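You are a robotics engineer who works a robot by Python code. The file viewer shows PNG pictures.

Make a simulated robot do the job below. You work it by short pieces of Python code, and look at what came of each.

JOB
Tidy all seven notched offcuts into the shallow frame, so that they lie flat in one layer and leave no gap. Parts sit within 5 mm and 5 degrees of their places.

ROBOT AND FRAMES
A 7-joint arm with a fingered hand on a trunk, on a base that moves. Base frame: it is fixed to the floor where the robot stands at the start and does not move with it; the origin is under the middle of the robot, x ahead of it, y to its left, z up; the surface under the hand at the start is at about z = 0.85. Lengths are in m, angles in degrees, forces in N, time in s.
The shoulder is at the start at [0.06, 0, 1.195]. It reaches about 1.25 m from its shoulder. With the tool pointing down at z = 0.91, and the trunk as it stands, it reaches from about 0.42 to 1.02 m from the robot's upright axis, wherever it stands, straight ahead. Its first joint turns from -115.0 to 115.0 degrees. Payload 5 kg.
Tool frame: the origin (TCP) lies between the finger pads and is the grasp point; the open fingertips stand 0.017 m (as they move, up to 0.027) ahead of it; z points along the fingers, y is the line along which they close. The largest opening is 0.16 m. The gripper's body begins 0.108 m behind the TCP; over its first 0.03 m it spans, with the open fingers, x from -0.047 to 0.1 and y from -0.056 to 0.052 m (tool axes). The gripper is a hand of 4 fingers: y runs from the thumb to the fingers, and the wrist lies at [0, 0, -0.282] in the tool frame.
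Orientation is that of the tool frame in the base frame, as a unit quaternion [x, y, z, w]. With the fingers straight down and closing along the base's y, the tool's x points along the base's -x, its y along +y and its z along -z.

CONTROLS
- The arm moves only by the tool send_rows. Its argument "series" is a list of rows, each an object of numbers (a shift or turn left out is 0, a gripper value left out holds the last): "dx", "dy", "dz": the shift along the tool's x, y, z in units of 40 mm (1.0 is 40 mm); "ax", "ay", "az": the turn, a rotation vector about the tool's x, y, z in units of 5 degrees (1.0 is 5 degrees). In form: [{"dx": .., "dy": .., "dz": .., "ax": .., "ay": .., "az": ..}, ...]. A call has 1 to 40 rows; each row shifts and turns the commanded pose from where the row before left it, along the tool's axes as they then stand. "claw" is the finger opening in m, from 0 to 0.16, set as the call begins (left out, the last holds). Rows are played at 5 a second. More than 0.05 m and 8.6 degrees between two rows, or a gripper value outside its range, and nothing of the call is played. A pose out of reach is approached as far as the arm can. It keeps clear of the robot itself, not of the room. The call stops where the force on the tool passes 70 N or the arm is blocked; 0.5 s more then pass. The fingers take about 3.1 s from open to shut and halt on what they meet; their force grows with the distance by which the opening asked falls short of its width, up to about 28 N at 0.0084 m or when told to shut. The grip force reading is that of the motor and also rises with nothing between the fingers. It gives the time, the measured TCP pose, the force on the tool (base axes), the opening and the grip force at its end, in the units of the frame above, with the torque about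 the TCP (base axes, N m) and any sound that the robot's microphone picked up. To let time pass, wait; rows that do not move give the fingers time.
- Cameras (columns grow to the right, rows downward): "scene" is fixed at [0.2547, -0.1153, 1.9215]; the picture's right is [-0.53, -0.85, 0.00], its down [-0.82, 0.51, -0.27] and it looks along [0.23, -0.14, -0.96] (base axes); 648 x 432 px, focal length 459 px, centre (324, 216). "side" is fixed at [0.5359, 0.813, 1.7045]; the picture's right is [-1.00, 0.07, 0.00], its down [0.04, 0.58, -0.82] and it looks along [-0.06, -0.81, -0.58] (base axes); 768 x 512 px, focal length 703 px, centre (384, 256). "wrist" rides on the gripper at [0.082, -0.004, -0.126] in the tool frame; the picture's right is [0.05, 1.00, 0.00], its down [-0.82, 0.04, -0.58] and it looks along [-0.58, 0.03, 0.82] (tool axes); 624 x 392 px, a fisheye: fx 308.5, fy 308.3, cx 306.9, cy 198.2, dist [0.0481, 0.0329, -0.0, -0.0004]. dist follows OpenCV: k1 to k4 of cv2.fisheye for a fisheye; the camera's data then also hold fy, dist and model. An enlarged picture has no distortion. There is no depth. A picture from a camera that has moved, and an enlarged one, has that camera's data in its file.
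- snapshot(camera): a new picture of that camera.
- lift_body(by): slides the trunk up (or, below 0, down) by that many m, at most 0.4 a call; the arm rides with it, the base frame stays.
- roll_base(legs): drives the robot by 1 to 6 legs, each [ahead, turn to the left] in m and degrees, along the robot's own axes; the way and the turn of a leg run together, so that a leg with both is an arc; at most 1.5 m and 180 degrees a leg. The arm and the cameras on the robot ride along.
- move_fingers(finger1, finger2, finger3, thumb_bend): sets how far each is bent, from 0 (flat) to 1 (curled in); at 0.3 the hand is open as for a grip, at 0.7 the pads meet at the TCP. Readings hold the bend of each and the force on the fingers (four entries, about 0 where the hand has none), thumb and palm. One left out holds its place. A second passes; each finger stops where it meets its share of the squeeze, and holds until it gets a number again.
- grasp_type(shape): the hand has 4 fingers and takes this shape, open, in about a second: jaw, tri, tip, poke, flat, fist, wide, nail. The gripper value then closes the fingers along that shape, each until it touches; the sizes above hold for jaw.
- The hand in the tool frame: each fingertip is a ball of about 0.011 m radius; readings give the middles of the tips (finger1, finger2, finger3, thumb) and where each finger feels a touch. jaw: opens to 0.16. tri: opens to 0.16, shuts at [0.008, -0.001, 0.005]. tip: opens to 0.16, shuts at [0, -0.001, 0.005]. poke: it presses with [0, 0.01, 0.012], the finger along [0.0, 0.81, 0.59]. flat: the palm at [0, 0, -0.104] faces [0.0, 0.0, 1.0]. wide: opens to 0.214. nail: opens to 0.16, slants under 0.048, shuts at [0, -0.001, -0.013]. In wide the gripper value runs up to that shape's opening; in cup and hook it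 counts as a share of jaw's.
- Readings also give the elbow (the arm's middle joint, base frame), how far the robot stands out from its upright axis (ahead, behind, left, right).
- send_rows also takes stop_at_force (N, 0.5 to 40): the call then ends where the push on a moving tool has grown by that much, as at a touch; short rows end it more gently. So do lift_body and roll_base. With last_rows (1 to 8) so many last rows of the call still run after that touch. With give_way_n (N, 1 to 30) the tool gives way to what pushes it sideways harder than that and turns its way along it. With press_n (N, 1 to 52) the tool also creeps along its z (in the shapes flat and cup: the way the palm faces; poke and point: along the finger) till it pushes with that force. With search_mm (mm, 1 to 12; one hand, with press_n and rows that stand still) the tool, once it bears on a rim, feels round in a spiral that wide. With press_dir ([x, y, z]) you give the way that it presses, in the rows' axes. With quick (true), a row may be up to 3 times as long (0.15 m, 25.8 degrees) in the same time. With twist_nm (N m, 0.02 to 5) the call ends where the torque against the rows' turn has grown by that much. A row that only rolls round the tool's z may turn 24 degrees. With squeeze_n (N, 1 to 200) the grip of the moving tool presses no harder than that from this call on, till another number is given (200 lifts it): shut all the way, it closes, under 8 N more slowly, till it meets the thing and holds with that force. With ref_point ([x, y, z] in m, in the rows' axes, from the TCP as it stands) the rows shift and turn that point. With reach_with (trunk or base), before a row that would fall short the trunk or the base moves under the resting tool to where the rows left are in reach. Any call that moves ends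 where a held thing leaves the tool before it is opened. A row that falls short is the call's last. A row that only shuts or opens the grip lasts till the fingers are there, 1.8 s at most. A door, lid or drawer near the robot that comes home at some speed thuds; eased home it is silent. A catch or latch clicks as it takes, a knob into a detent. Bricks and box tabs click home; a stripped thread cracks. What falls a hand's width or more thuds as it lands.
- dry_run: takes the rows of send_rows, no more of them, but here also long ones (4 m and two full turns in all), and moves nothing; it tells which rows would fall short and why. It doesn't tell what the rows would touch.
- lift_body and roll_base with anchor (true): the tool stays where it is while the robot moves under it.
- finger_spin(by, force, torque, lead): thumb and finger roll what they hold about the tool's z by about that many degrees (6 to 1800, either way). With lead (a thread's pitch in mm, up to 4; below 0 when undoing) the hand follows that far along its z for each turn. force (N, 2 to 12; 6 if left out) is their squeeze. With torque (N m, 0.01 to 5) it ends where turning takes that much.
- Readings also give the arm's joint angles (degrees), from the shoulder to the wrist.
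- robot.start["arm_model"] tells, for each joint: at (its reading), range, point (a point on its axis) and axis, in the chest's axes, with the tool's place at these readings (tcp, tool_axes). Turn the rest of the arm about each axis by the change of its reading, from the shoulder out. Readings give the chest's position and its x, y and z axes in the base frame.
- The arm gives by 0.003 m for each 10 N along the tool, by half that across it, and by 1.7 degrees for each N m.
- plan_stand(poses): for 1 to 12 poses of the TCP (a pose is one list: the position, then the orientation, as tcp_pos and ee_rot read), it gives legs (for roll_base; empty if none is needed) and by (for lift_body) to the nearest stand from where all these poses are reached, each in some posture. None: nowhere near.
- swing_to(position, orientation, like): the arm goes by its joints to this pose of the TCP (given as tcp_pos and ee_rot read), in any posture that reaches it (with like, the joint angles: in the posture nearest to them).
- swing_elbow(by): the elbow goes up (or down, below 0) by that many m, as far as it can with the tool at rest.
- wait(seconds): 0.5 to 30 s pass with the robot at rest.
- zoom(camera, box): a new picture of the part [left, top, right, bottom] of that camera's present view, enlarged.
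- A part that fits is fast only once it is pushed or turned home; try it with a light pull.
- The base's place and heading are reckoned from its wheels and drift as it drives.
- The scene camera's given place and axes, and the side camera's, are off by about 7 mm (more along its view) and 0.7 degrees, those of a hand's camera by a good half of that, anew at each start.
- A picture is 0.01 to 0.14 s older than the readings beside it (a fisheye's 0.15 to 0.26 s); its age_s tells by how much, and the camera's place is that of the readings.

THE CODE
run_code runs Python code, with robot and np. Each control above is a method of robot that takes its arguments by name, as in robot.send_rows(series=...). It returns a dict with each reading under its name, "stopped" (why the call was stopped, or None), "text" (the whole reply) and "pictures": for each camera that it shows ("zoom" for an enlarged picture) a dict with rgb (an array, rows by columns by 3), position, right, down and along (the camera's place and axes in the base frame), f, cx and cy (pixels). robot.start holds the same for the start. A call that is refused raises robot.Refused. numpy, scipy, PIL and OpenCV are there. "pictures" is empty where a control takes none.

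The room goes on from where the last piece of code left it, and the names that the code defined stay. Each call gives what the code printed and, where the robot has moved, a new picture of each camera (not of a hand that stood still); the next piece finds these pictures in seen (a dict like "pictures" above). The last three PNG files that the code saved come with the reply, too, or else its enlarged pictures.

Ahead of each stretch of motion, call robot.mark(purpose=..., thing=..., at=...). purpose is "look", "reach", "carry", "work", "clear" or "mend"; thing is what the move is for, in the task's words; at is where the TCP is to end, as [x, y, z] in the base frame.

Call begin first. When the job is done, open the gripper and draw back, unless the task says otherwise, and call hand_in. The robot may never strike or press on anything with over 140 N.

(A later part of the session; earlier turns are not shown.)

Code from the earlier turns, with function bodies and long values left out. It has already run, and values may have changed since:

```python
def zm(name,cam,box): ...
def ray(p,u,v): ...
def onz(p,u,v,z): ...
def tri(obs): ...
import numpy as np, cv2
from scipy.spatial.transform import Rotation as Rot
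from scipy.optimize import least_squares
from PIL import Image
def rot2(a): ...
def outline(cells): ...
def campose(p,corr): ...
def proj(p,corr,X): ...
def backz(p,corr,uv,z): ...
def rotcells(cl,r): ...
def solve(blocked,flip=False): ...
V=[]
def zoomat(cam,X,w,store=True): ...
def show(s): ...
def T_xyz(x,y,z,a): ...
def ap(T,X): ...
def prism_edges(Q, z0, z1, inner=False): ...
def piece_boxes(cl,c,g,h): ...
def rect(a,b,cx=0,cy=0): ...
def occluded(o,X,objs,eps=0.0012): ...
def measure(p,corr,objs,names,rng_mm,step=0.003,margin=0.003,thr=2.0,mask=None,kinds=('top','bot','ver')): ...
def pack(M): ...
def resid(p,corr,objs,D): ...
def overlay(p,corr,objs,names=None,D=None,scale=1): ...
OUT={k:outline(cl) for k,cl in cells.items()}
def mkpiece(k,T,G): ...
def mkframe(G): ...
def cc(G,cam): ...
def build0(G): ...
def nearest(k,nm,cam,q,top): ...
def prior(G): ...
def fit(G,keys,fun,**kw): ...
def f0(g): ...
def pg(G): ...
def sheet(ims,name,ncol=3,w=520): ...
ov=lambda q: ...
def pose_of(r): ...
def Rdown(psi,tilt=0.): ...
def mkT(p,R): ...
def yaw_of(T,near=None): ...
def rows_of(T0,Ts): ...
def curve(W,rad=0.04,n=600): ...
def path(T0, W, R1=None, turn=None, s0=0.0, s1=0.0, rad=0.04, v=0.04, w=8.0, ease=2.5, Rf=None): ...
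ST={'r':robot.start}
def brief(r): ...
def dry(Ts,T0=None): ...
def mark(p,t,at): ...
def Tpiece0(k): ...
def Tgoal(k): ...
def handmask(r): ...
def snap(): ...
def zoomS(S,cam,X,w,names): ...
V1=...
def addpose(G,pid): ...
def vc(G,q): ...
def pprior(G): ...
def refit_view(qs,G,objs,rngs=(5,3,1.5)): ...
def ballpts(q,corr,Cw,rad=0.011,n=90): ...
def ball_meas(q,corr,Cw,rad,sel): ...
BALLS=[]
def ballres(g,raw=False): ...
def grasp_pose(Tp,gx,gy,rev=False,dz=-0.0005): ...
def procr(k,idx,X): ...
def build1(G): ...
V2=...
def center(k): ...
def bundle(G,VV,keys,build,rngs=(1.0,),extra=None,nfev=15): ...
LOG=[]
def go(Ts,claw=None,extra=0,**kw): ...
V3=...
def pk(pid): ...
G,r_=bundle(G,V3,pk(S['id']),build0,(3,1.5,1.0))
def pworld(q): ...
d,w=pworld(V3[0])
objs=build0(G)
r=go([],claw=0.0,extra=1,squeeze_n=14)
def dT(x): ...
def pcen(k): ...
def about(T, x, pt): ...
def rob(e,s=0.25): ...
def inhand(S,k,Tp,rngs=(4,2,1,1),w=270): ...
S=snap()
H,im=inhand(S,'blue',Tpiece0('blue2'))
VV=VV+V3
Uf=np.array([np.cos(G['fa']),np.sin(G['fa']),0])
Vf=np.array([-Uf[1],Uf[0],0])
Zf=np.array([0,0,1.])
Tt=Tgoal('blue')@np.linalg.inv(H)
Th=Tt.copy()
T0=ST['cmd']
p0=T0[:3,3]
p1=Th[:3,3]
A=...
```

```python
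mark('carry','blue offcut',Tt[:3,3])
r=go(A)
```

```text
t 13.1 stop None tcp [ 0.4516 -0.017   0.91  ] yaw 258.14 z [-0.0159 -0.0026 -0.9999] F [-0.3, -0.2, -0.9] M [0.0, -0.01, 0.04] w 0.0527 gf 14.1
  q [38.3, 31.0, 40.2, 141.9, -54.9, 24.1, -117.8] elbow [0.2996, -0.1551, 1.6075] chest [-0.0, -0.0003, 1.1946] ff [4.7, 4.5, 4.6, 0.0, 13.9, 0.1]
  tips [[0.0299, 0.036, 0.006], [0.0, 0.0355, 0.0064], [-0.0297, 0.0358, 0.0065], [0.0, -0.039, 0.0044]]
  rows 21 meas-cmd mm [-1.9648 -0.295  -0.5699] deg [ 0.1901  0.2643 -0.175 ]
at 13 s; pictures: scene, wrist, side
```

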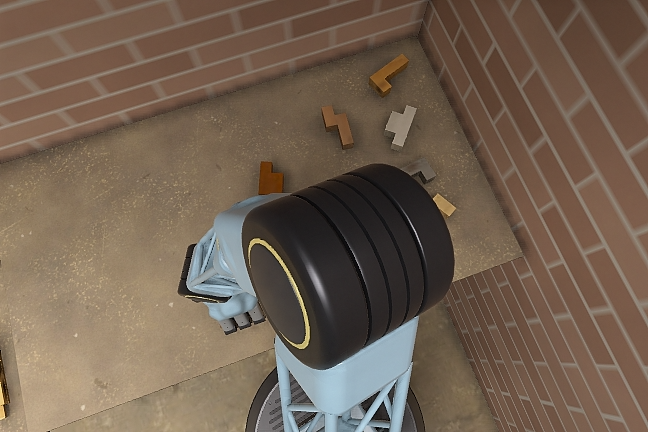

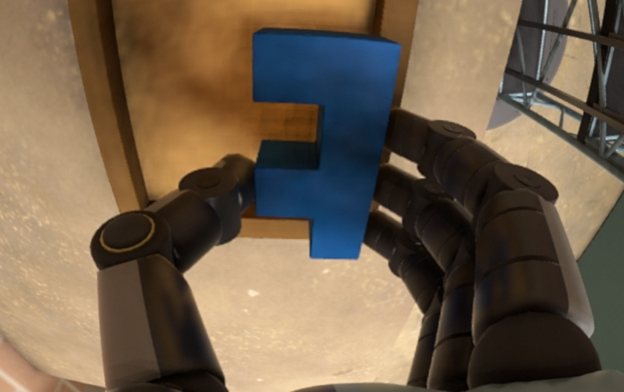

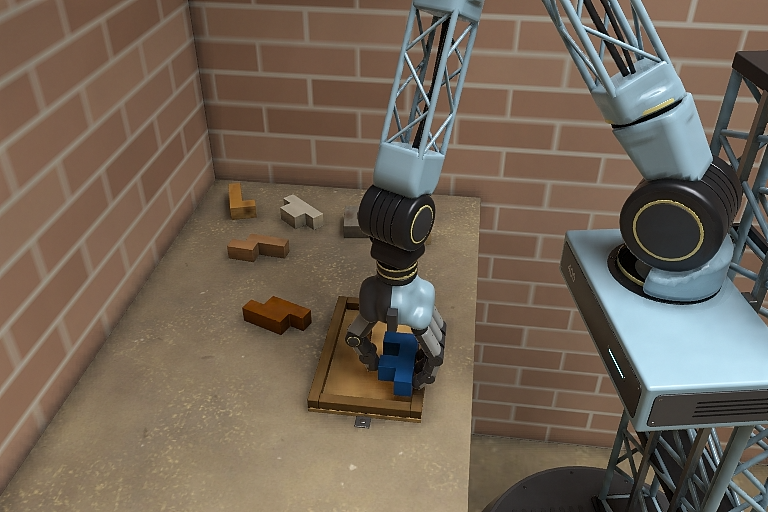

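```python
PL={}   # placed pieces: name -> T (world)
def Tfr(): return T_xyz(G['fx'],G['fy'],G['zt']+G['fl'],G['fa'])
def devi(k,Tp):
    Tg=Tgoal(k);cen=pcen(k);d=ap(Tp,cen)[0]-ap(Tg,cen)[0];w=Rot.from_matrix(Tp[:3,:3]@Tg[:3,:3].T).as_rotvec();R=Tfr()[:3,:3]
    return np.r_[R.T@d*1000,np.degrees(R.T@w)]
def wtiles(S,names):
    out=[]
    for box in ([190,0,450,260],[20,0,260,240],[380,0,620,240],[190,170,410,390]):
        q=robot.zoom(camera='wrist',box=box)['pictures']['zoom'];q.update(cam='wrist',objs=names,pid=S['id'],mask=S['mask']);out.append(q)
    return out
def locate(S,k,Tp,free=(),rngs=(3,1.5,1.0,0.8),usescene=False,name='a.png',views=None):
    names=['frame','block']+list(PL)+([k] if k else [])
    cen=ap(Tp,pcen(k))[0] if k else pose_of(ST['r'])[:3,3]
    qs=views or wtiles(S,names)+[zoomS(S,'side',cen-[0,0,0.01],128,names)]+([zoomS(S,'scene',cen,108,names)] if usescene else [])
    tcp=pose_of(ST['r'])[:3,3];fr=mkframe(G);free=list(free)
    stat={n:mkpiece(n,T,G) for n,T in PL.items()}
    pc=mkpiece(k,Tp,G) if k else None
    def model(x):
        ob=dict(fr)
        for n in stat: ob[n]=stat[n]
        for i,n in enumerate(free):
            y=x[12+3*i:15+3*i]*1e-3;ob[n]=dict(stat[n],T=about(PL[n],np.r_[y[:2],0,0,0,y[2]],ap(PL[n],pcen(n))[0]))
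        if k: ob[k]=dict(pc,T=about(Tp,x[6:12]*1e-3,cen))
        return ob
    def corr(q,x):
        c0=cc(G,q['cam'])
        if q['cam']!='wrist': return c0
        R=campose(q,np.zeros(6))[1];w=x[3:6]*1e-3
        return c0+np.r_[R.T@(x[:3]*1e-3+np.cross(w,q['position']-tcp)),R.T@w]
    for o in list(fr.values())+list(stat.values())+([pc] if k else []):
        o['A']=np.array([e[0] for e in o['edges']]);o['B']=np.array([e[1] for e in o['edges']])
    x=np.zeros(12+3*len(free));sg=np.r_[[2]*3,[6]*3,[4]*3,[20]*3,[1.,1.,15.]*len(free)]
    for rng in rngs:
        ob=model(x)
        for q in qs: q['D']=pack(measure(q,corr(q,x),ob,names,rng,step=0.0025,mask=q['mask']))
        def f(x):
            ob=model(x);return np.r_[np.concatenate([rob(resid(q,corr(q,x),ob,q['D']),0.2) for q in qs]),x/sg]
        r=least_squares(f,x,max_nfev=20);x=r.x
    ob=model(x);sd=np.sqrt(np.diag(np.linalg.inv(r.jac.T@r.jac)))
    print('n/med',[(len(e),round(float(np.median(np.abs(e))),2)) for e in [resid(q,corr(q,x),ob,q['D']) for q in qs] if len(e)])
    print('hand true-meas',x[:3],np.degrees(x[3:6]*1e-3))
    Tt=about(pose_of(ST['r']),x[:6]*1e-3,tcp)
    print('hand true-cmd',(Tt[:3,3]-ST['cmd'][:3,3])*1000,np.degrees(Rot.from_matrix(Tt[:3,:3]@ST['cmd'][:3,:3].T).as_rotvec()))
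    if k: print(k,'dev u,v,z mm / deg',devi(k,ob[k]['T']),'sd',sd[6:9].round(2))
    for n in free: PL[n]=ob[n]['T'];print(' placed',n,devi(n,PL[n])[[0,1,5]])
    sheet([overlay(q,corr(q,x),ob,D=q['D']) for q in qs],name,3,600)
    return (ob[k]['T'] if k else None),Tt,qs
S=snap()
H2,im=inhand(S,'blue',pose_of(ST['r'])@H,rngs=(1.5,1))
Tp,Ttrue,qs=locate(S,'blue',pose_of(ST['r'])@H2)
```

```text
inhand n 132 med 0.1186553884308933 centre in tool mm [13.2568 -2.1727 11.2467] axes x [0.9997 0.0152 0.0175] z [ 0.0167  0.0536 -0.9984]
n/med [(220, 0.12), (217, 0.1), (34, 0.12), (97, 0.08), (330, 0.13)]
hand true-meas [ 3.7291 -0.5944 -0.5761] [-0.2624  0.6345 -0.279 ]
hand true-cmd [ 1.7643 -0.8894 -1.1459] [-0.0726  0.898  -0.4557]
blue dev u,v,z mm / deg [-2.4165  0.2632 25.1266  0.5544  0.2069 -0.4785] sd [0.07 0.14 0.16]
at 13 s; pictures: a.png
```

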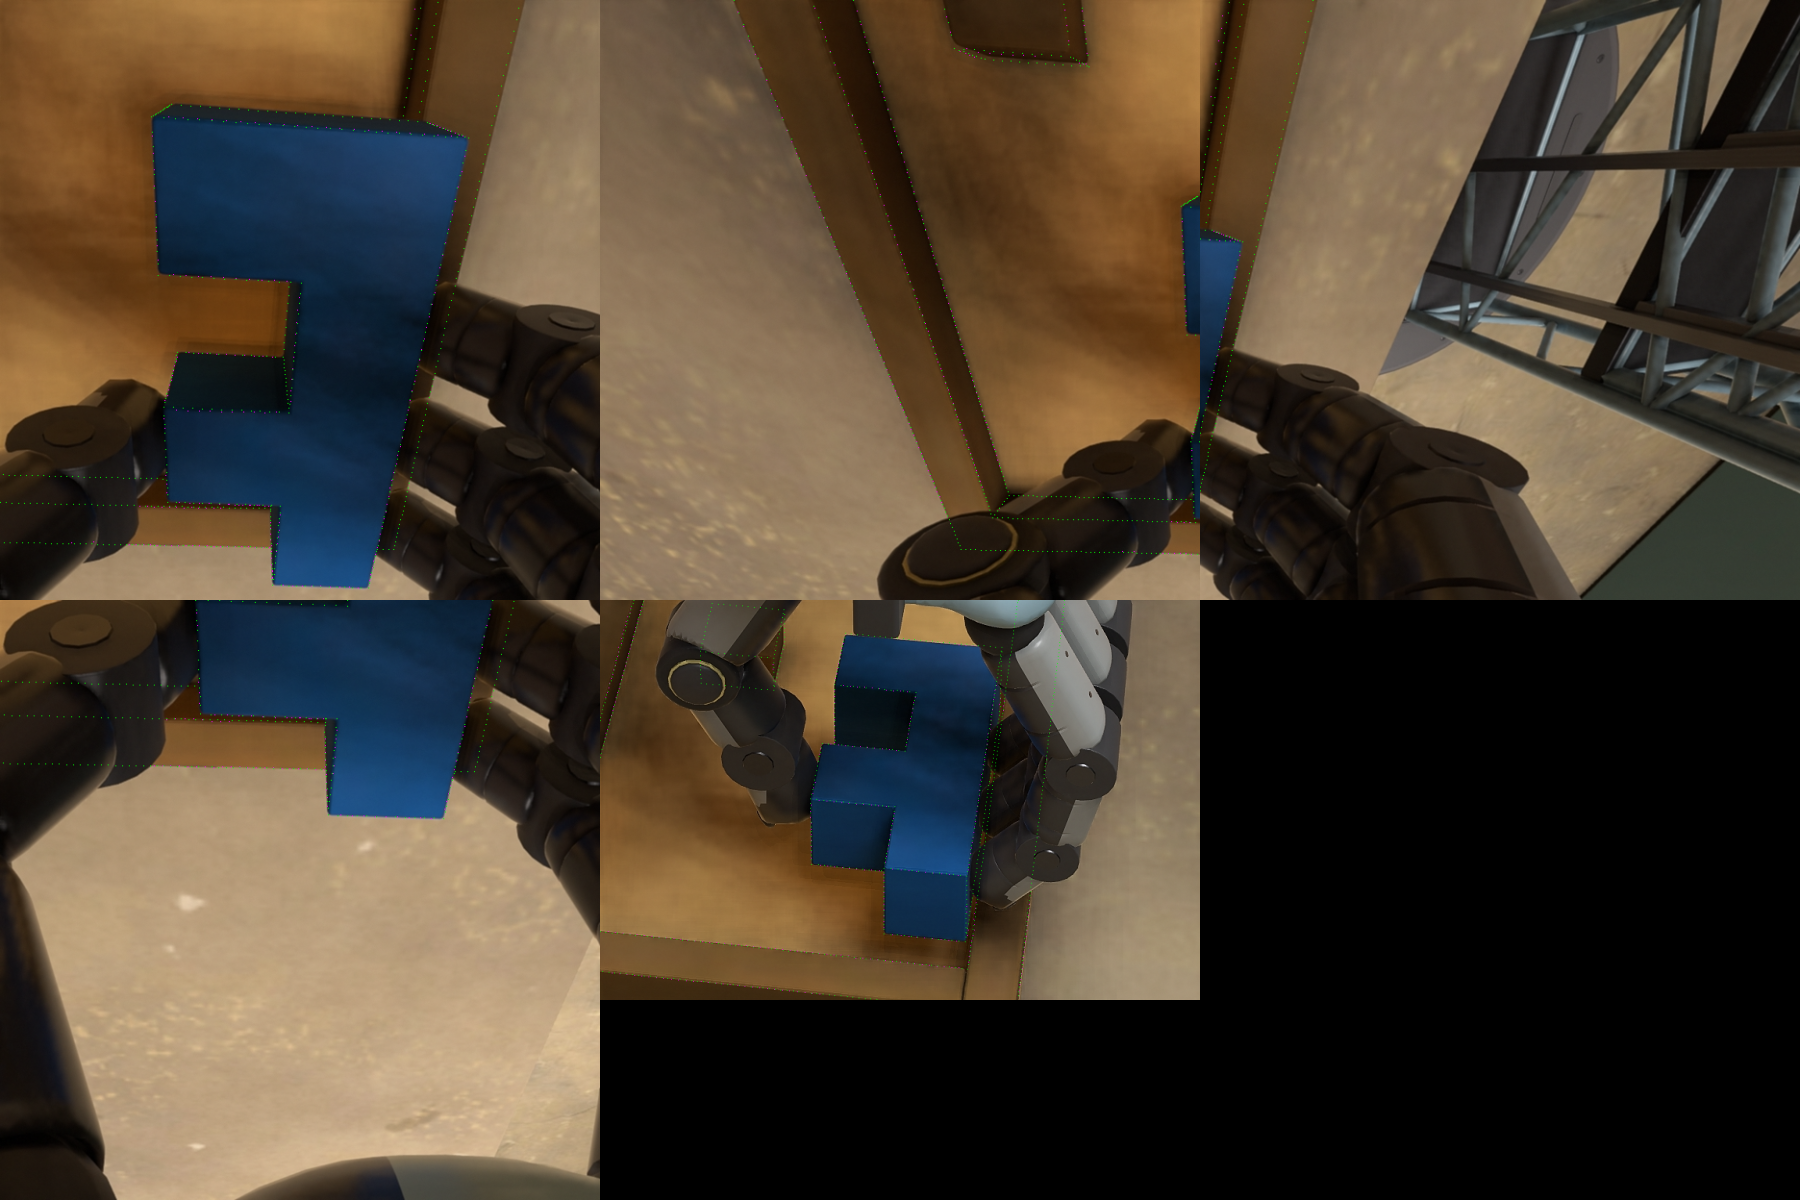

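```python
Tp,Ttrue,qs=locate(S,'blue',pose_of(ST['r'])@H,views=qs,rngs=(3,2,1.5,1,0.8))
Hn=np.linalg.inv(Ttrue)@Tp;print(ap(Hn,pcen('blue'))*1000,Hn[:3,0],Hn[:3,2])
im=np.array(Image.open('a.png'));Image.fromarray(cv2.resize(im[:600,:1200],None,fx=1.6,fy=1.6,interpolation=cv2.INTER_NEAREST)).save('b.png')
Image.fromarray(cv2.resize((255*(qs[0]['rgb']/255.)**0.6).astype(np.uint8),None,fx=2,fy=2,interpolation=cv2.INTER_CUBIC)).save('a.png')
```

```text
n/med [(220, 0.12), (218, 0.1), (35, 0.12), (97, 0.09), (331, 0.13)]
hand true-meas [ 3.7274 -0.6147 -0.5419] [-0.2669  0.6478 -0.284 ]
hand true-cmd [ 1.7626 -0.9097 -1.1118] [-0.0771  0.9112 -0.4607]
blue dev u,v,z mm / deg [-2.4253  0.2852 25.146   0.7029  0.2436 -0.4792] sd [0.07 0.14 0.16]
[[13.2169  0.9759 11.1507]] [1.     0.0039 0.0085] [ 0.0085  0.0129 -0.9999]
at 13 s; pictures: b.png, a.png
```

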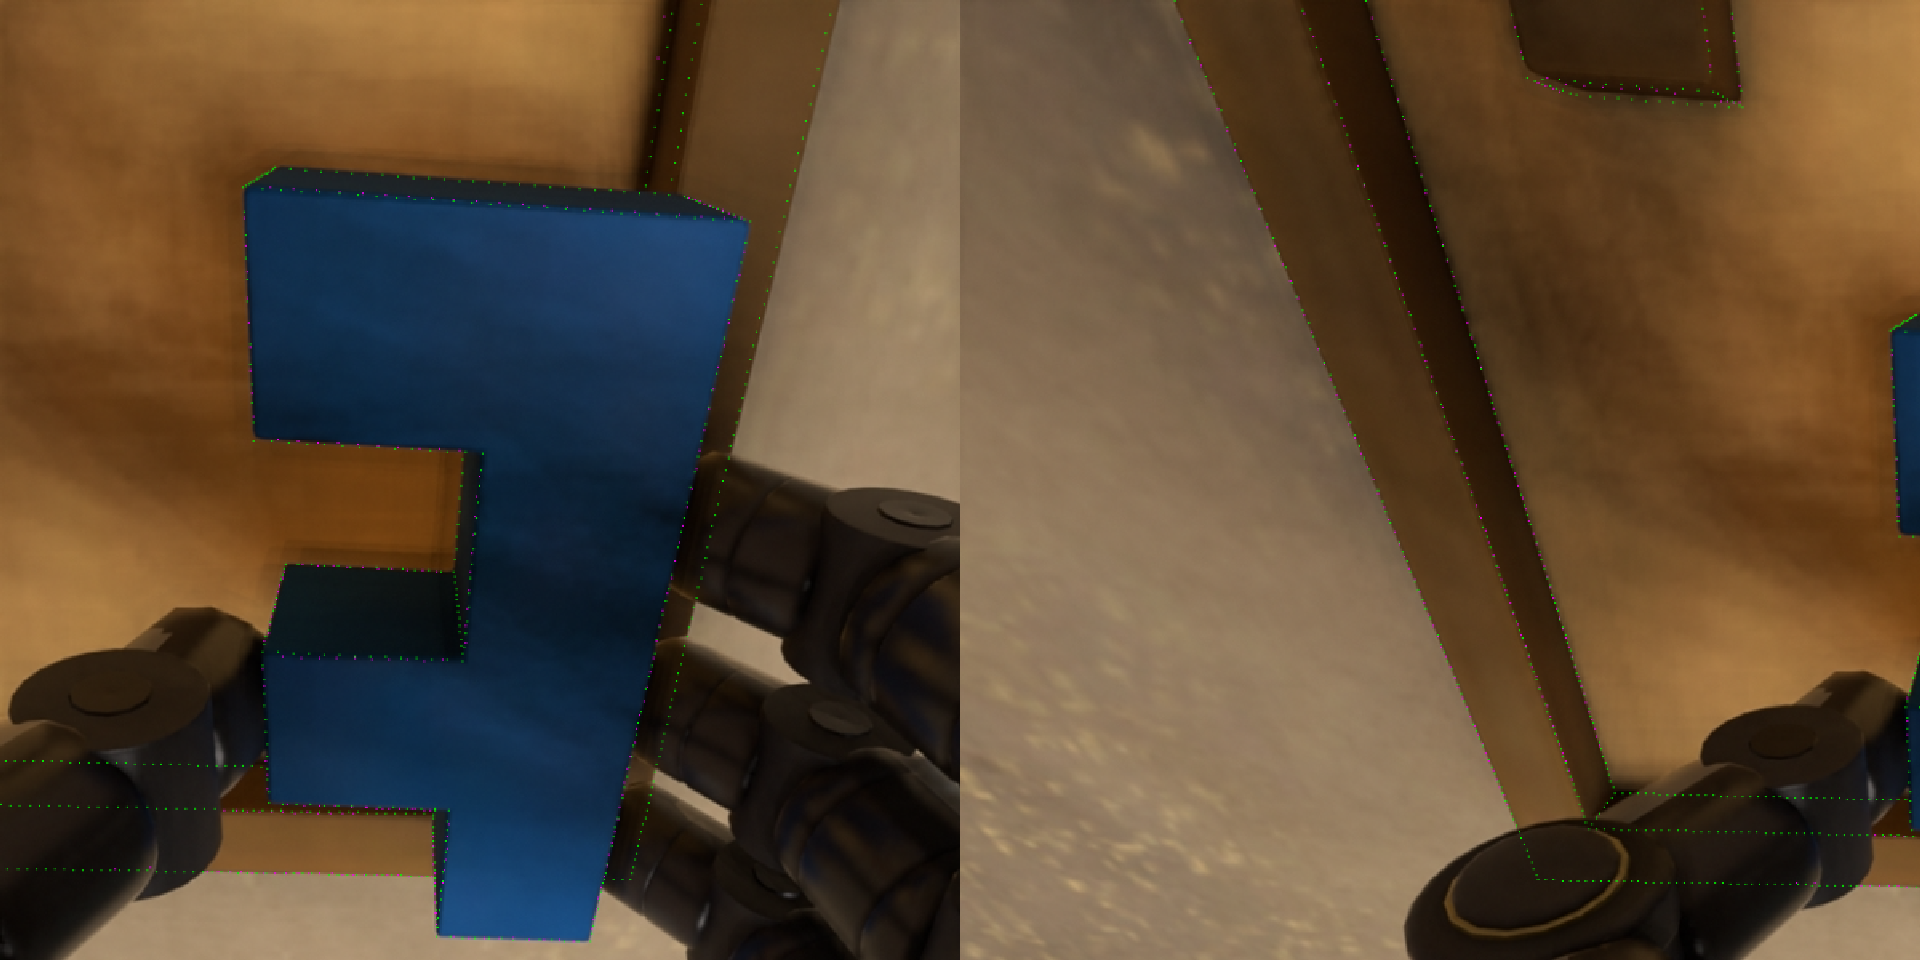

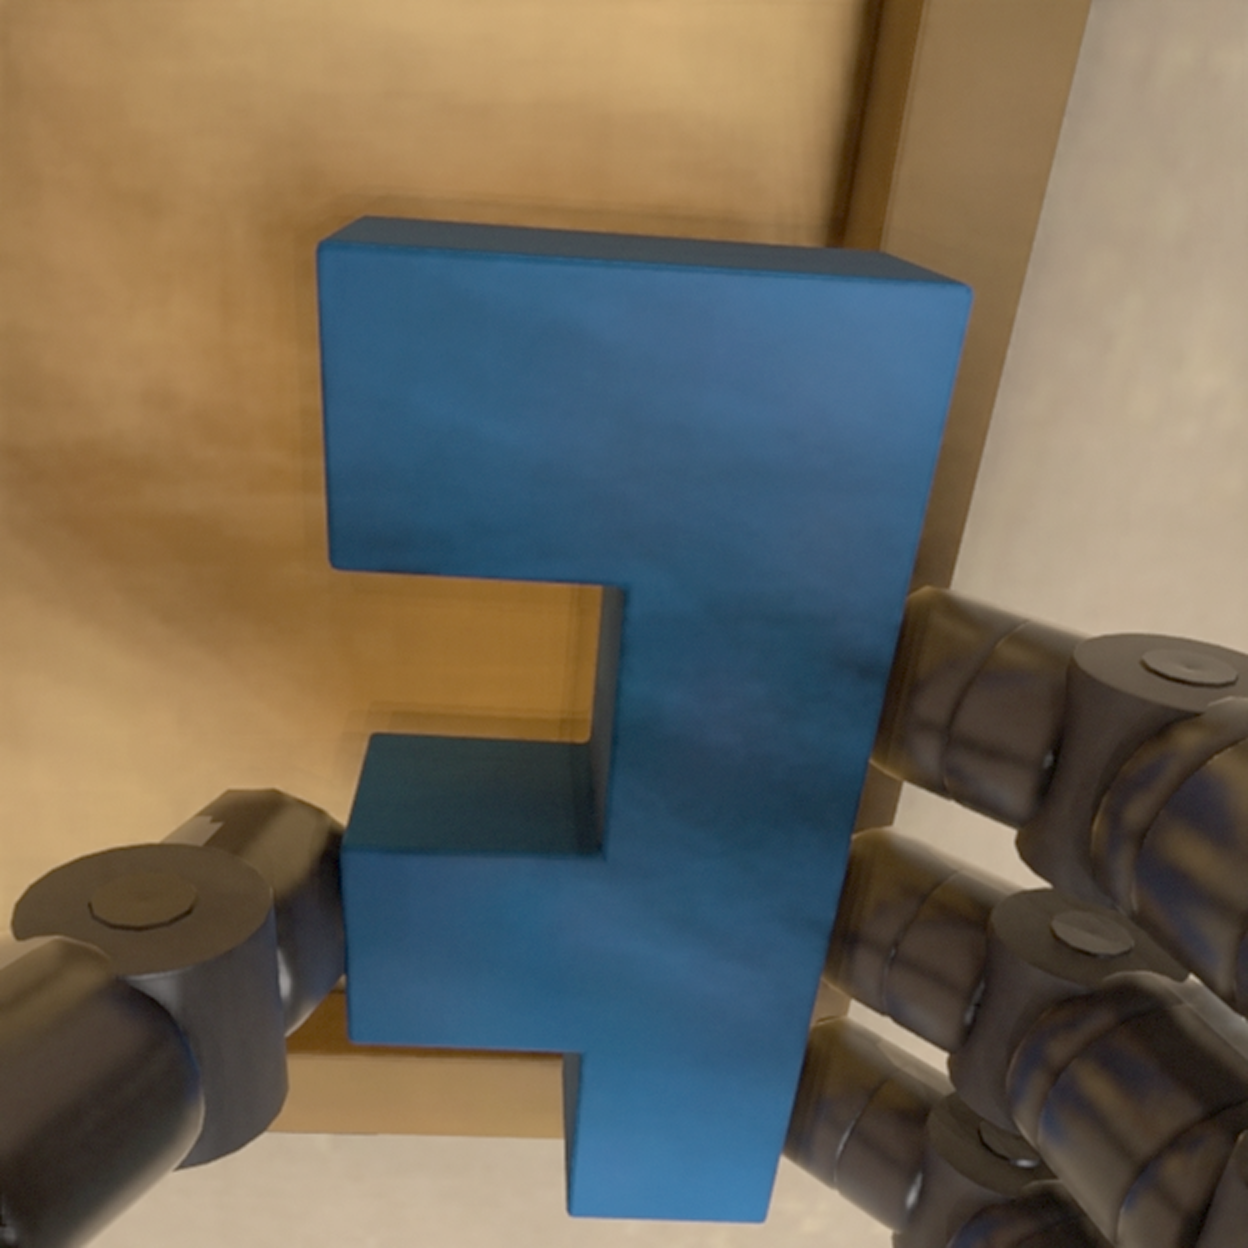

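```python
def relcam(p,r):
    o,R=campose(p,np.zeros(6));return np.linalg.inv(pose_of(r))@mkT(o,R)
for p,r_ in ((robot.start['pictures']['wrist'],robot.start),(V2[0],LOG[0][1]),(V3[0],LOG[0][1]),(S['wrist'],ST['r']),(qs[0],ST['r']),(seen['wrist'],ST['r'])):
    X=relcam(p,r_);print(X[:3,3],X[:3,0],X[:3,2],p['position'],p['age_s'])
print(ST['r']['text'])
```

```text
[ 0.0831 -0.0064 -0.1235] [ 0.0537  0.9986 -0.002 ] [-0.5764  0.0326  0.8165] [ 0.289  -0.5253  1.2333] 0.158
[ 0.0054  0.0381 -0.1269] [-0.0311  0.9995  0.0081] [-0.5805 -0.0246  0.8139] [ 0.4405 -0.3059  1.0034] 0.166
[ 0.0825 -0.0058 -0.1246] [0.0542 0.9985 0.0017] [-0.5769  0.0299  0.8163] [ 0.3519 -0.3097  1.0013] 0.173
[ 0.0836 -0.0029 -0.1263] [0.0516 0.9987 0.0002] [-0.5772  0.0297  0.8161] [ 0.4393 -0.0991  1.0367] 0.161
[ 0.0836 -0.0029 -0.1263] [0.0516 0.9987 0.0002] [-0.5772  0.0297  0.8161] [ 0.4393 -0.0991  1.0367] 0.161
[ 0.0836 -0.0029 -0.1263] [0.0516 0.9987 0.0002] [-0.5772  0.0297  0.8161] [ 0.4393 -0.0991  1.0367] 0.161
time: 13.1
tcp_pos: [0.4516, -0.017, 0.91]
ee_rot: [-0.63, 0.776, 0.004, -0.007]
ft_force: [-0.3, -0.2, -0.9]
ft_torque: [0.0, -0.01, 0.04]
grip_width: 0.0527
grip_force: 14.1
shape: jaw
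bend: [0.57, 0.57, 0.57, 0.57]
finger forces: [4.7, 4.5, 4.6, 0.0, 13.9, 0.1]
fingertips: [[0.0299, 0.036, 0.006], [0.0, 0.0355, 0.0064], [-0.0297, 0.0358, 0.0065], [0.0, -0.039, 0.0044]]
touch: [[0.0303, 0.0286, 0.0061], [0.0001, 0.0283, 0.006], [-0.0289, 0.0267, 0.0048], [0.0002, -0.0298, 0.0034]]
joint angles: [38.3, 31.0, 40.2, 141.9, -54.9, 24.1, -117.8]
elbow: [0.2996, -0.1551, 1.6075]
joints allow a turn about the tool's z of: [360.0, -70.0]
trunk travel left (down, up): [-0.55, 0.44]
robot x, y, heading: [-0.0017, 0.0017, -0.0]
stands out: [0.542, 0.31, 0.35, 0.35]
chest position: [-0.0, -0.0003, 1.1946]
chest axes: [[1.0, 0.0, 0.0001], [0.0, 1.0, 0.0], [-0.0001, 0.0, 1.0]]
at 13 s; pictures: none, as the robot has not moved
```

```python
rt=np.array([0.0517,0.9987,0.0]);al=np.array([-0.5768,0.0298,0.8163]);al/=np.linalg.norm(al);rt-=al*(rt@al);rt/=np.linalg.norm(rt)
XN=mkT([0.082,-0.004,-0.126],np.stack([rt,np.cross(al,rt),al],1))
def toolcam(p):
    o,R=campose(p,np.zeros(6));return mkT(o,R)@np.linalg.inv(XN)
def tooltrue(q,G):
    o,R=campose(q,vc(G,q));return mkT(o,R)@np.linalg.inv(XN@dT(cc(G,'wrist')))
tips1=[[0.0301,0.0499,0.0059],[0.0004,0.0502,0.0058],[-0.0302,0.0507,0.0062],[-0.0001,-0.0534,0.0037]]
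tipsn=[[0.03,0.0505,0.006],[0.0,0.0505,0.006],[-0.03,0.0505,0.006],[0,-0.053,0.004]]
BALLS=[(q,ap(toolcam(q),t)[0],rad,uv) for (q,_,rad,uv),t in zip(BALLS,tipsn)]
V4=[dict(q,objs=['frame','block'],frozen=True,D={k:v for k,v in q['D'].items() if k!='blue'}) for q in qs if q['cam']=='wrist']
addpose(G,S['id'])
def pprior(G): return np.array([v/(0.001 if int(k[-1])<3 else 0.003) for k,v in G.items() if k[0]=='p' and k[1].isdigit()])
for q in VV: q['frozen']=True
VV=VV+V4
G,r_=bundle(G,VV,list(G),build0,(1.0,),extra=ballres,nfev=25);pg(G)
print([ (e.mean().round(2),e.std().round(2)) for e in ballres(G,True)])
def dd(A,B): return np.r_[(A[:3,3]-B[:3,3])*1000,np.degrees(Rot.from_matrix(A[:3,:3]@B[:3,:3].T).as_rotvec())].round(2)
for q,cmd,r_ in ((V[2],None,robot.start),(V3[0],*LOG[0]),(V4[0],*LOG[2])):
    Tt_=tooltrue(q,G);print('true-cam',dd(Tt_,toolcam(q)),'true-read',dd(Tt_,pose_of(r_)),'true-cmd',dd(Tt_,cmd) if cmd is not None else '')
print(dd(tooltrue(V1[0],G),mkT([0.5104,-0.3401,0.945],Rdown(147.85))),dd(tooltrue(V1[0],G),toolcam(V1[0])))
print(dd(tooltrue(V2[0],G),mkT([0.5134,-0.3443,0.8796],Rot.from_rotvec(np.radians([-0.22,0.063,0])).as_matrix()@Rdown(147.66))),dd(tooltrue(V2[0],G),toolcam(V2[0])))
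```

```text
7491 0.11912604470734714
c=29.01, g=0.64, h=31.02, zt=847.30, fx=481.31, fy=-93.50, fa=1364.61, L=233.37, W=146.43, w=17.89, fl=9.87, fh=16.08, bs=28.02, bx=-43.80, by=-29.04, bh=16.13, orange_x=796.24, orange_y=-687.03, orange_a=1707.20, peach_x=643.00, peach_y=-437.92, peach_a=-326.46, white_x=570.21, white_y=-535.28, white_a=-923.03, blue_x=567.50, blue_y=-345.01, blue_a=2581.83, red_x=722.13, red_y=-215.04, red_a=2564.18, tan_x=427.02, tan_y=-538.89, tan_a=1856.14, grey_x=521.53, grey_y=-567.21, grey_a=1501.88, scene0=-0.68, scene1=-0.91, scene2=-2.75, scene3=14.76, scene4=-2.72, scene5=-2.70, side0=-2.35, side1=-0.06, side2=5.49, side3=6.40, side4=3.08, side5=-3.09, wrist0=-5.79, wrist1=-0.17, wrist2=1.57, wrist3=4.76, wrist4=8.14, wrist5=-0.24, p0_0=-0.26, p0_1=0.13, p0_2=-0.21, p0_3=-1.71, p0_4=0.43, p0_5=-1.82, p1_0=-0.11, p1_1=-0.77, p1_2=1.50, p1_3=2.41, p1_4=-0.50, p1_5=-1.49, p2_0=0.40, p2_1=-0.07, p2_2=-1.29, p2_3=-1.32, p2_4=0.25, p2_5=-1.82, blue2_x=479.45, blue2_y=-336.68, blue2_a=2667.22, p3_0=-0.57, p3_1=-0.36, p3_2=-1.22, p3_3=2.54, p3_4=1.82, p3_5=0.12, p5_0=-1.31, p5_1=-0.10, p5_2=0.38, p5_3=1.23, p5_4=4.60, p5_5=3.95
[(np.float64(-0.08), np.float64(0.16)), (np.float64(-0.08), np.float64(0.18)), (np.float64(-0.04), np.float64(0.18)), (np.float64(-0.2), np.float64(0.2))]
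true-cam [-0.01 -0.27  0.23 -0.03 -0.1   0.1 ] true-read [-1.17 -2.26 -2.31  0.08 -0.07  0.21] true-cmd 
true-cam [-1.15 -0.12  0.81  0.14  0.1   0.06] true-read [-2.39 -1.47 -0.59  0.05  0.13  0.2 ] true-cmd [-2.1  -0.97 -2.78  0.44  0.27  0.26]
true-cam [ 1.29 -0.07 -0.35 -0.02  0.35 -0.03] true-read [-0.05 -1.38 -0.01  0.01  0.34 -0.04] true-cmd [-2.02 -1.67 -0.58  0.19  0.6  -0.21]
[ 0.02 -1.53 -1.64  0.2  -0.05  0.3 ] [ 0.14 -0.21 -1.66  0.    0.16  0.05]
[-2.05 -1.11 -1.3   0.01  0.05  0.51] [-0.51  0.74  1.01 -0.08 -0.04  0.09]
at 13 s; pictures: none, as the robot has not moved
```

```python
Uf=np.array([np.cos(G['fa']),np.sin(G['fa']),0]);Vf=np.array([-Uf[1],Uf[0],0])
_src=None
def locate(S,k,Tp,free=(),rngs=(3,1.5,1.0,0.8),usescene=False,name='a.png',views=None,H0=None):
    names=['frame','block']+list(PL)+([k] if k else [])
    Tc=toolcam(S['wrist']);tcp=Tc[:3,3]
    cen=ap(Tp,pcen(k))[0] if k else tcp
    qs=views or wtiles(S,names)+[zoomS(S,'side',cen-[0,0,0.01],128,names)]+([zoomS(S,'scene',cen,108,names)] if usescene else [])
    fr=mkframe(G);free=list(free)
    stat={n:mkpiece(n,T,G) for n,T in PL.items()}
    pc=mkpiece(k,Tp,G) if k else None
    def model(x):
        ob=dict(fr)
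        for n in stat: ob[n]=stat[n]
        for i,n in enumerate(free):
            y=x[12+3*i:15+3*i]*1e-3;ob[n]=dict(stat[n],T=about(PL[n],np.r_[y[:2],0,0,0,y[2]],ap(PL[n],pcen(n))[0]))
        if k: ob[k]=dict(pc,T=about(Tp,x[6:12]*1e-3,cen))
        return ob
    def corr(q,x):
        c0=cc(G,q['cam'])
        if q['cam']!='wrist': return c0
        R=campose(q,np.zeros(6))[1];w=x[3:6]*1e-3
        return c0+np.r_[R.T@(x[:3]*1e-3+np.cross(w,q['position']-tcp)),R.T@w]
    for o in list(fr.values())+list(stat.values())+([pc] if k else []):
        o['A']=np.array([e[0] for e in o['edges']]);o['B']=np.array([e[1] for e in o['edges']])
    x=np.zeros(12+3*len(free));sg=np.r_[[1.5]*3,[5]*3,[4]*3,[20]*3,[1.,1.,15.]*len(free)]
    for rng in rngs:
        ob=model(x)
        for q in qs: q['D']=pack(measure(q,corr(q,x),ob,names,rng,step=0.0025,mask=q['mask'],thr=1.2))
        def f(x):
            ob=model(x);ex=[]
            if H0 is not None:
                Hn=np.linalg.inv(about(Tc,x[:6]*1e-3,tcp))@ob[k]['T']
                ex=np.r_[(ap(Hn,pcen(k))[0]-ap(H0,pcen(k))[0])/0.0004,Rot.from_matrix(Hn[:3,:3]@H0[:3,:3].T).as_rotvec()/0.005]
            return np.r_[np.concatenate([rob(resid(q,corr(q,x),ob,q['D']),0.2) for q in qs]),x/sg,ex]
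        r=least_squares(f,x,max_nfev=20);x=r.x
    ob=model(x);sd=np.sqrt(np.diag(np.linalg.inv(r.jac.T@r.jac)))
    print('n/med',[(len(e),round(float(np.median(np.abs(e))),2)) for e in [resid(q,corr(q,x),ob,q['D']) for q in qs] if len(e)])
    Tt=about(Tc,x[:6]*1e-3,tcp)
    print('hand true-cam',dd(Tt,Tc),'true-cmd',dd(Tt,ST['cmd']))
    if k:
        Hn=np.linalg.inv(Tt)@ob[k]['T']
        print(k,'dev u,v,z mm / deg',devi(k,ob[k]['T']).round(2),'sd',sd[6:9].round(2),'in tool',(ap(Hn,pcen(k))[0]*1000).round(2),Hn[:3,2].round(4))
    for n in free: PL[n]=ob[n]['T'];print(' placed',n,devi(n,PL[n])[[0,1,5]].round(2))
    sheet([overlay(q,corr(q,x),ob,D=q['D']) for q in qs],name,3,600)
    return (ob[k]['T'] if k else None),Tt,qs
def inhand(S,k,Tp,rngs=(4,2,1,1),w=270):
    Tt=toolcam(S['wrist']);cen=ap(Tp,pcen(k))[0]
    q=zoomS(S,'wrist',cen+[0,0,0.012],w,[k]);corr=cc(G,'wrist')
    for rng in rngs:
        q['D']=pack(measure(q,corr,{k:mkpiece(k,Tp,G)},[k],rng,step=0.002,mask=q['mask'],thr=1.2))
        r=least_squares(lambda x:np.r_[rob(resid(q,corr,{k:mkpiece(k,about(Tp,x*1e-3,cen),G)},q['D'])),x[:3]/3,x[3:]/10],np.zeros(6))
        Tp=about(Tp,r.x*1e-3,cen)
    H=np.linalg.inv(Tt)@Tp
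    print('inhand n',len(r.fun),'med',np.median(np.abs(r.fun))*0.6,'centre in tool mm',ap(H,pcen(k))[0]*1000,'axes x',H[:3,0],'z',H[:3,2])
    return H,overlay(q,corr,{k:mkpiece(k,Tp,G)},D=q['D'])
Tp,Ttrue,qs=locate(S,'blue',Tp,views=qs)
def want(k,du,dv,dz,da=0.):
    T=Tgoal(k);return about(T,np.r_[(Uf*du+Vf*dv+Zf*dz)*1e-3,0,0,np.radians(da)],ap(T,pcen(k))[0])
def cmd_for(Tp,Ttrue,Tw):
    Tn=Tw@np.linalg.inv(Tp)@Ttrue;C_=ST['cmd']
    return mkT(C_[:3,3]+Tn[:3,3]-Ttrue[:3,3],Tn[:3,:3]@Ttrue[:3,:3].T@C_[:3,:3])
C1=cmd_for(Tp,Ttrue,want('blue',-0.8,-0.8,20));C2=cmd_for(Tp,Ttrue,want('blue',-0.8,-0.8,7))
print(dd(C1,ST['cmd']))
mark('carry','blue offcut',C2[:3,3])
r=go([C1]+path(C1,[C2[:3,3]],v=0.005,ease=1),stop_at_force=4)
S=snap();Tp,Ttrue,qs=locate(S,'blue',want('blue',-0.8,-0.8,7))
```

```text
n/med [(249, 0.13), (219, 0.07), (97, 0.2), (99, 0.09), (327, 0.12)]
hand true-cam [ 1.88  0.34 -1.29  0.08  0.3   0.07] true-cmd [-1.43 -1.26 -1.52  0.29  0.55 -0.11]
blue dev u,v,z mm / deg [-2.68  0.18 24.68  0.49 -0.06 -0.27] sd [0.07 0.1  0.11] in tool [12.56 -0.55 11.74] [ 0.0061  0.0118 -0.9999]
[ 1.19  1.68 -4.7  -0.16 -0.47  0.27]
t 14.7 stop stopped in row 5: the force on the tool changed by as much as was asked; the commanded pose now lies on the row's line, as far along as the tool got tcp [ 0.4532 -0.0148  0.8949] yaw 258.72 z [-0.0036 -0.0082 -1.    ] F [0.0, -0.1, 1.6] M [0.06, 0.06, 0.03] w 0.0528 gf 14.9
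  q [34.0, 32.0, 35.8, 142.1, -60.0, 21.5, -113.0] elbow [0.3194, -0.1452, 1.5979] chest [0.0002, -0.0004, 1.1945] ff [4.7, 5.2, 6.6, 0.1, 14.3, 0.1]
  tips [[0.0299, 0.036, 0.006], [0.0, 0.0355, 0.0064], [-0.0294, 0.0353, 0.0066], [0.0, -0.039, 0.0044]]
  rows 5 meas-cmd mm [-1.5595  0.2204  2.0305] deg [0.0338 0.0335 0.1318]
time: 14.7
tcp_pos: [0.4532, -0.0148, 0.8949]
ee_rot: [-0.634, 0.773, -0.002, -0.004]
ft_force: [0.0, -0.1, 1.6]
ft_torque: [0.06, 0.06, 0.03]
grip_width: 0.0528
grip_force: 14.9
shape: jaw
bend: [0.57, 0.58, 0.58, 0.56]
finger forces: [4.7, 5.2, 6.6, 0.1, 14.3, 0.1]
fingertips: [[0.0299, 0.036, 0.006], [0.0, 0.0355, 0.0064], [-0.0294, 0.0353, 0.0066], [0.0, -0.039, 0.0044]]
touch: [[0.0308, 0.0271, 0.0057], [0.0001, 0.0284, 0.0065], [-0.0318, 0.0296, 0.0094], [-0.0004, -0.0297, 0.004]]
joint angles: [34.0, 32.0, 35.8, 142.1, -60.0, 21.5, -113.0]
elbow: [0.3194, -0.1452, 1.5979]
joints allow a turn about the tool's z of: [360.0, -70.0]
trunk travel left (down, up): [-0.55, 0.44]
robot x, y, heading: [-0.0017, 0.0017, -0.0]
stands out: [0.543, 0.31, 0.35, 0.35]
chest position: [0.0002, -0.0004, 1.1945]
chest axes: [[1.0, 0.0, -0.0001], [0.0, 1.0, 0.0001], [0.0001, -0.0001, 1.0]]
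stopped in row 5: the force on the tool changed by as much as was asked; the commanded pose now lies on the row's line, as far along as the tool got
n/med [(266, 0.11), (217, 0.08), (99, 0.27), (117, 0.05), (324, 0.11)]
hand true-cam [ 1.71 -0.31  0.66  0.03  0.12  0.03] true-cmd [ 0.55 -0.7  -0.7   0.05  0.11 -0.01]
blue dev u,v,z mm / deg [-0.01 -1.51 10.06 -0.14 -0.05  0.19] sd [0.07 0.09 0.11] in tool [12.61 -0.87 11.55] [ 0.009   0.0066 -0.9999]
at 15 s; pictures: scene, wrist, side, a.png
```

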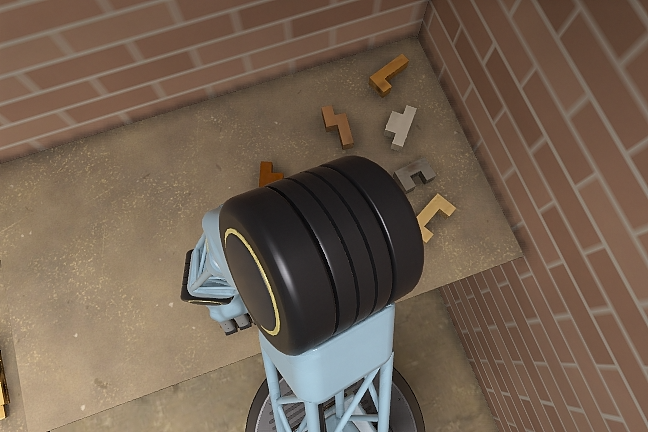

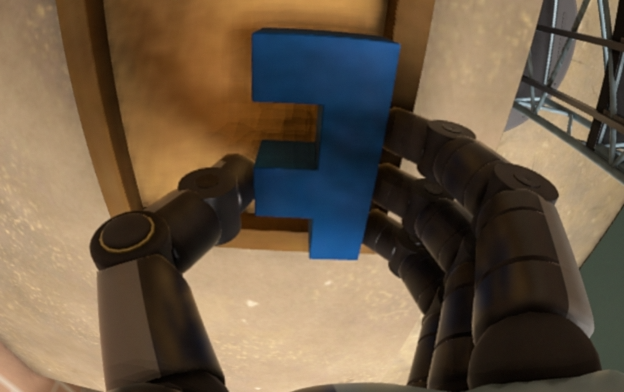

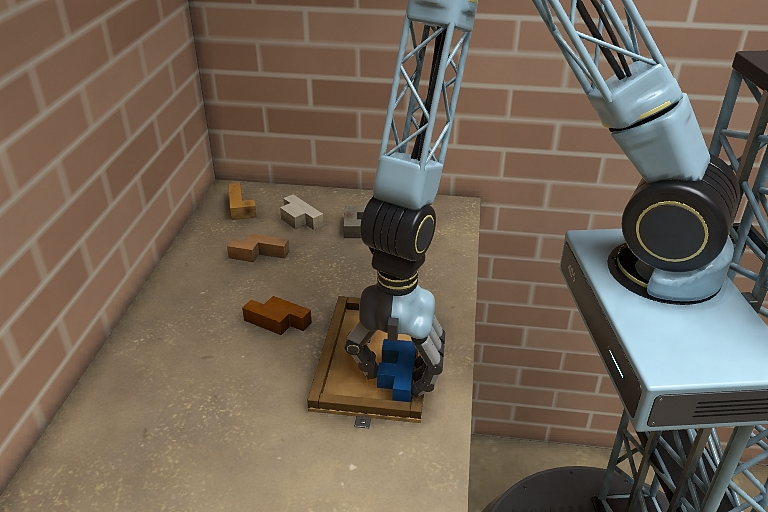

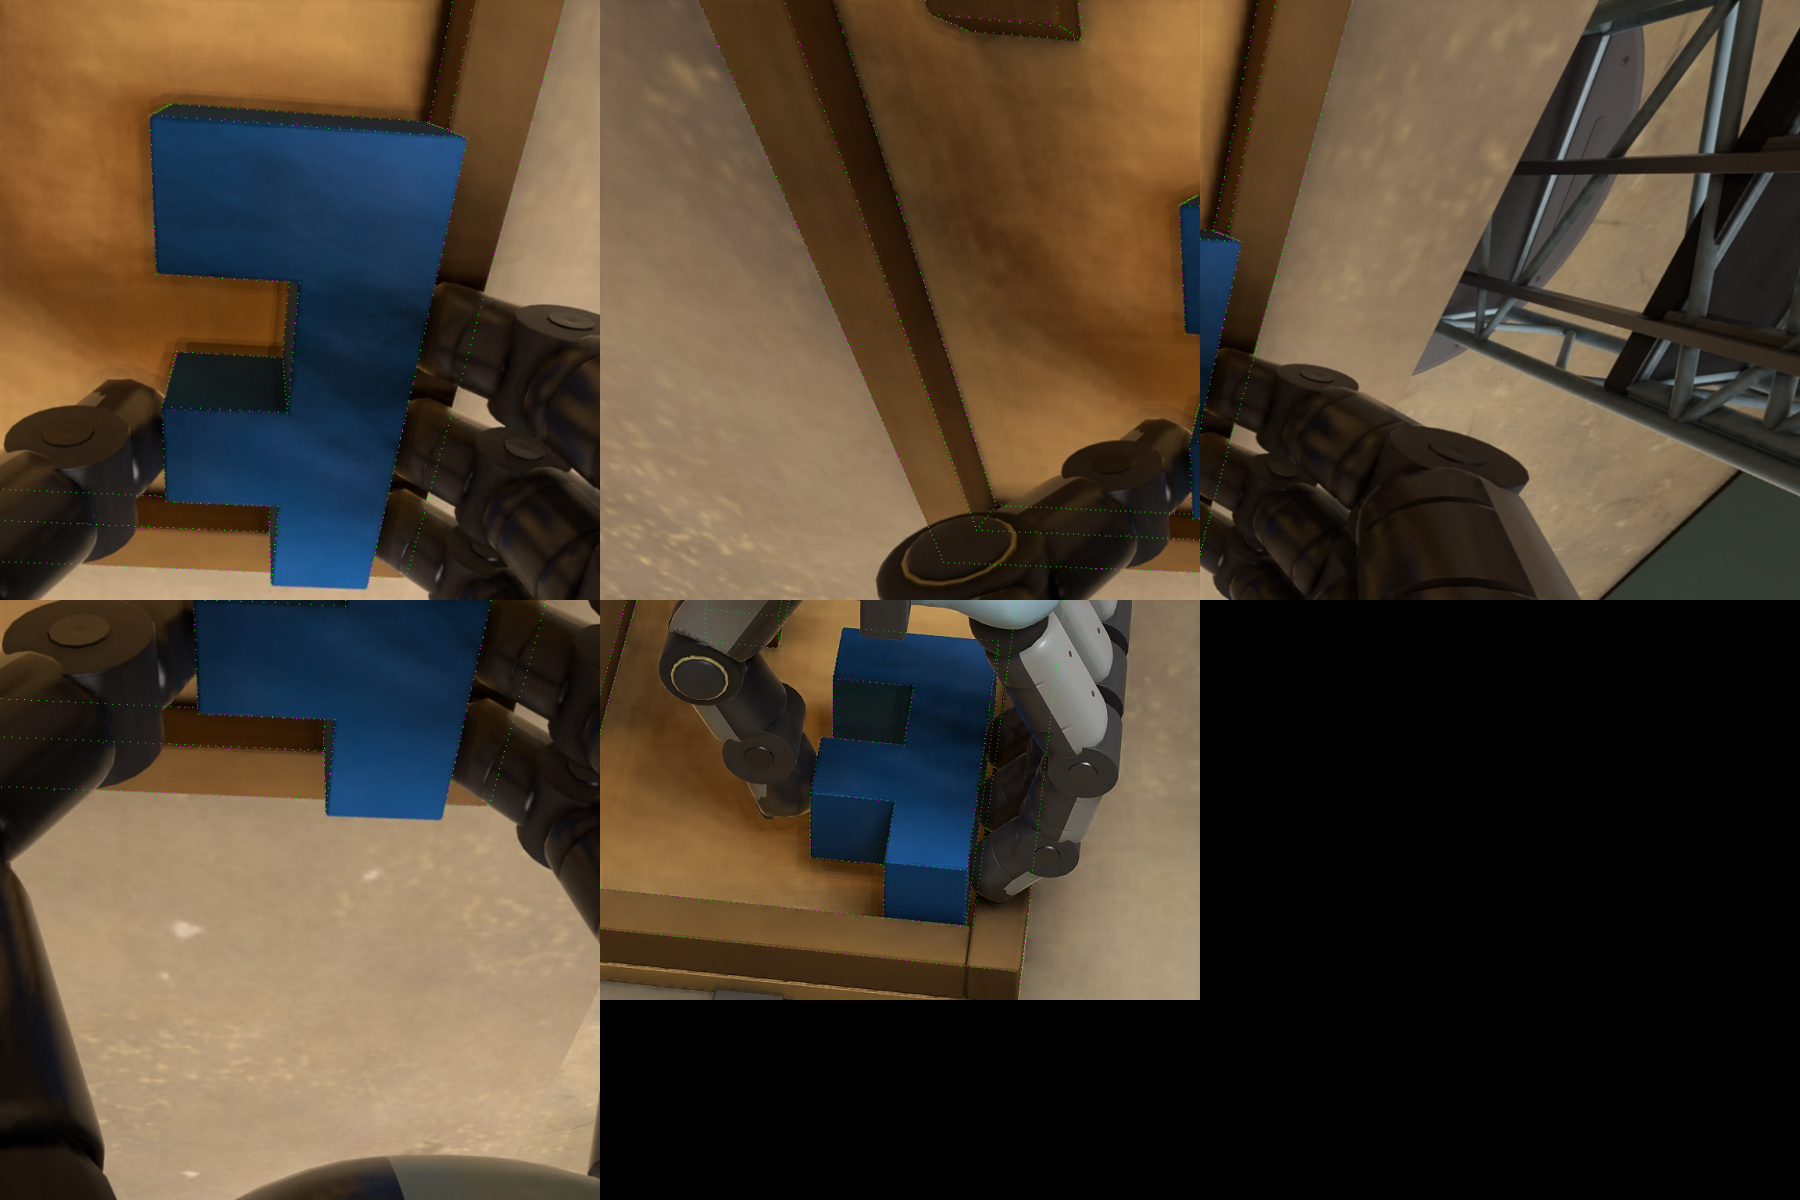

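```python
Cc=C2.copy();Cc[:3,3]-=[0.0014,0.0012,0];Cc[2,3]=Ttrue[2,3];ST['cmd']=Cc
def go(Ts,claw=None,extra=0,**kw):
    rows=rows_of(ST['cmd'],Ts)+[{'dx':0.} for _ in range(extra)]
    if claw is not None: kw['claw']=float(claw)
    r=robot.send_rows(series=rows,**kw);ST['r']=r;brief(r)
    if Ts: ST['cmd']=Ts[-1].copy()
    E=pose_of(r);print('  rows',len(rows),'read-cmd',dd(E,ST['cmd']),'touch',r.get('touch'),'meanF',r.get('mean force'))
    for l in r['text'].split('\n'):
        if 'sound' in l or 'heard' in l or 'short' in l: print(l)
    LOG.append((ST['cmd'].copy(),r))
    if r['stopped']:
        import re
        m=re.search(r'row (\d+)',r['stopped']);i=min(int(m.group(1)),len(Ts))-1 if m and Ts else None
        if i is not None:
            ST['cmd']=Ts[i].copy();ST['cmd'][2,3]=E[2,3]-0.0008
    return r
C3=cmd_for(Tp,Ttrue,want('blue',0.2,0.3,10.4));print(dd(C3,ST['cmd']))
mark('carry','blue offcut',C3[:3,3])
r=go([C3])
S=snap();Tp,Ttrue,qs=locate(S,'blue',want('blue',0.2,0.3,10.4),rngs=(2,1.2,0.8))
```

```text
[-1.66  0.58  0.33 -0.02  0.15 -0.19]
t 15.2 stop None tcp [ 0.4517 -0.0138  0.8961] yaw 258.72 z [ 0.0007 -0.0072 -1.    ] F [-0.4, 0.0, -0.7] M [-0.01, -0.01, -0.04] w 0.0528 gf 14.2
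  q [33.8, 31.7, 35.6, 142.5, -60.3, 21.2, -112.5] elbow [0.3185, -0.1415, 1.6031] chest [0.0001, -0.0002, 1.1945] ff [4.9, 4.8, 4.5, 0.0, 14.3, 0.0]
  tips [[0.0299, 0.036, 0.006], [0.0, 0.0355, 0.0064], [-0.0294, 0.0353, 0.0066], [0.0, -0.039, 0.0044]]
  rows 1 read-cmd [-0.    1.85  1.58  0.11 -0.36  0.32] touch [[0.0307, 0.0268, 0.0055], [0.0005, 0.027, 0.0065], [-0.0297, 0.0272, 0.0065], [-0.0006, -0.0299, 0.0041]] meanF None
n/med [(256, 0.15), (218, 0.13), (99, 0.21), (108, 0.08), (312, 0.13)]
hand true-cam [ 0.5  -0.59 -0.32  0.15 -0.14  0.13] true-cmd [ 0.21 -0.18  0.13  0.07 -0.54  0.44]
blue dev u,v,z mm / deg [-0.68  0.17 10.44 -0.55 -0.03  0.33] sd [0.07 0.1  0.12] in tool [12.6  -0.78 11.62] [ 0.0074  0.0043 -1.    ]
at 15 s; pictures: scene, wrist, side, a.png
```

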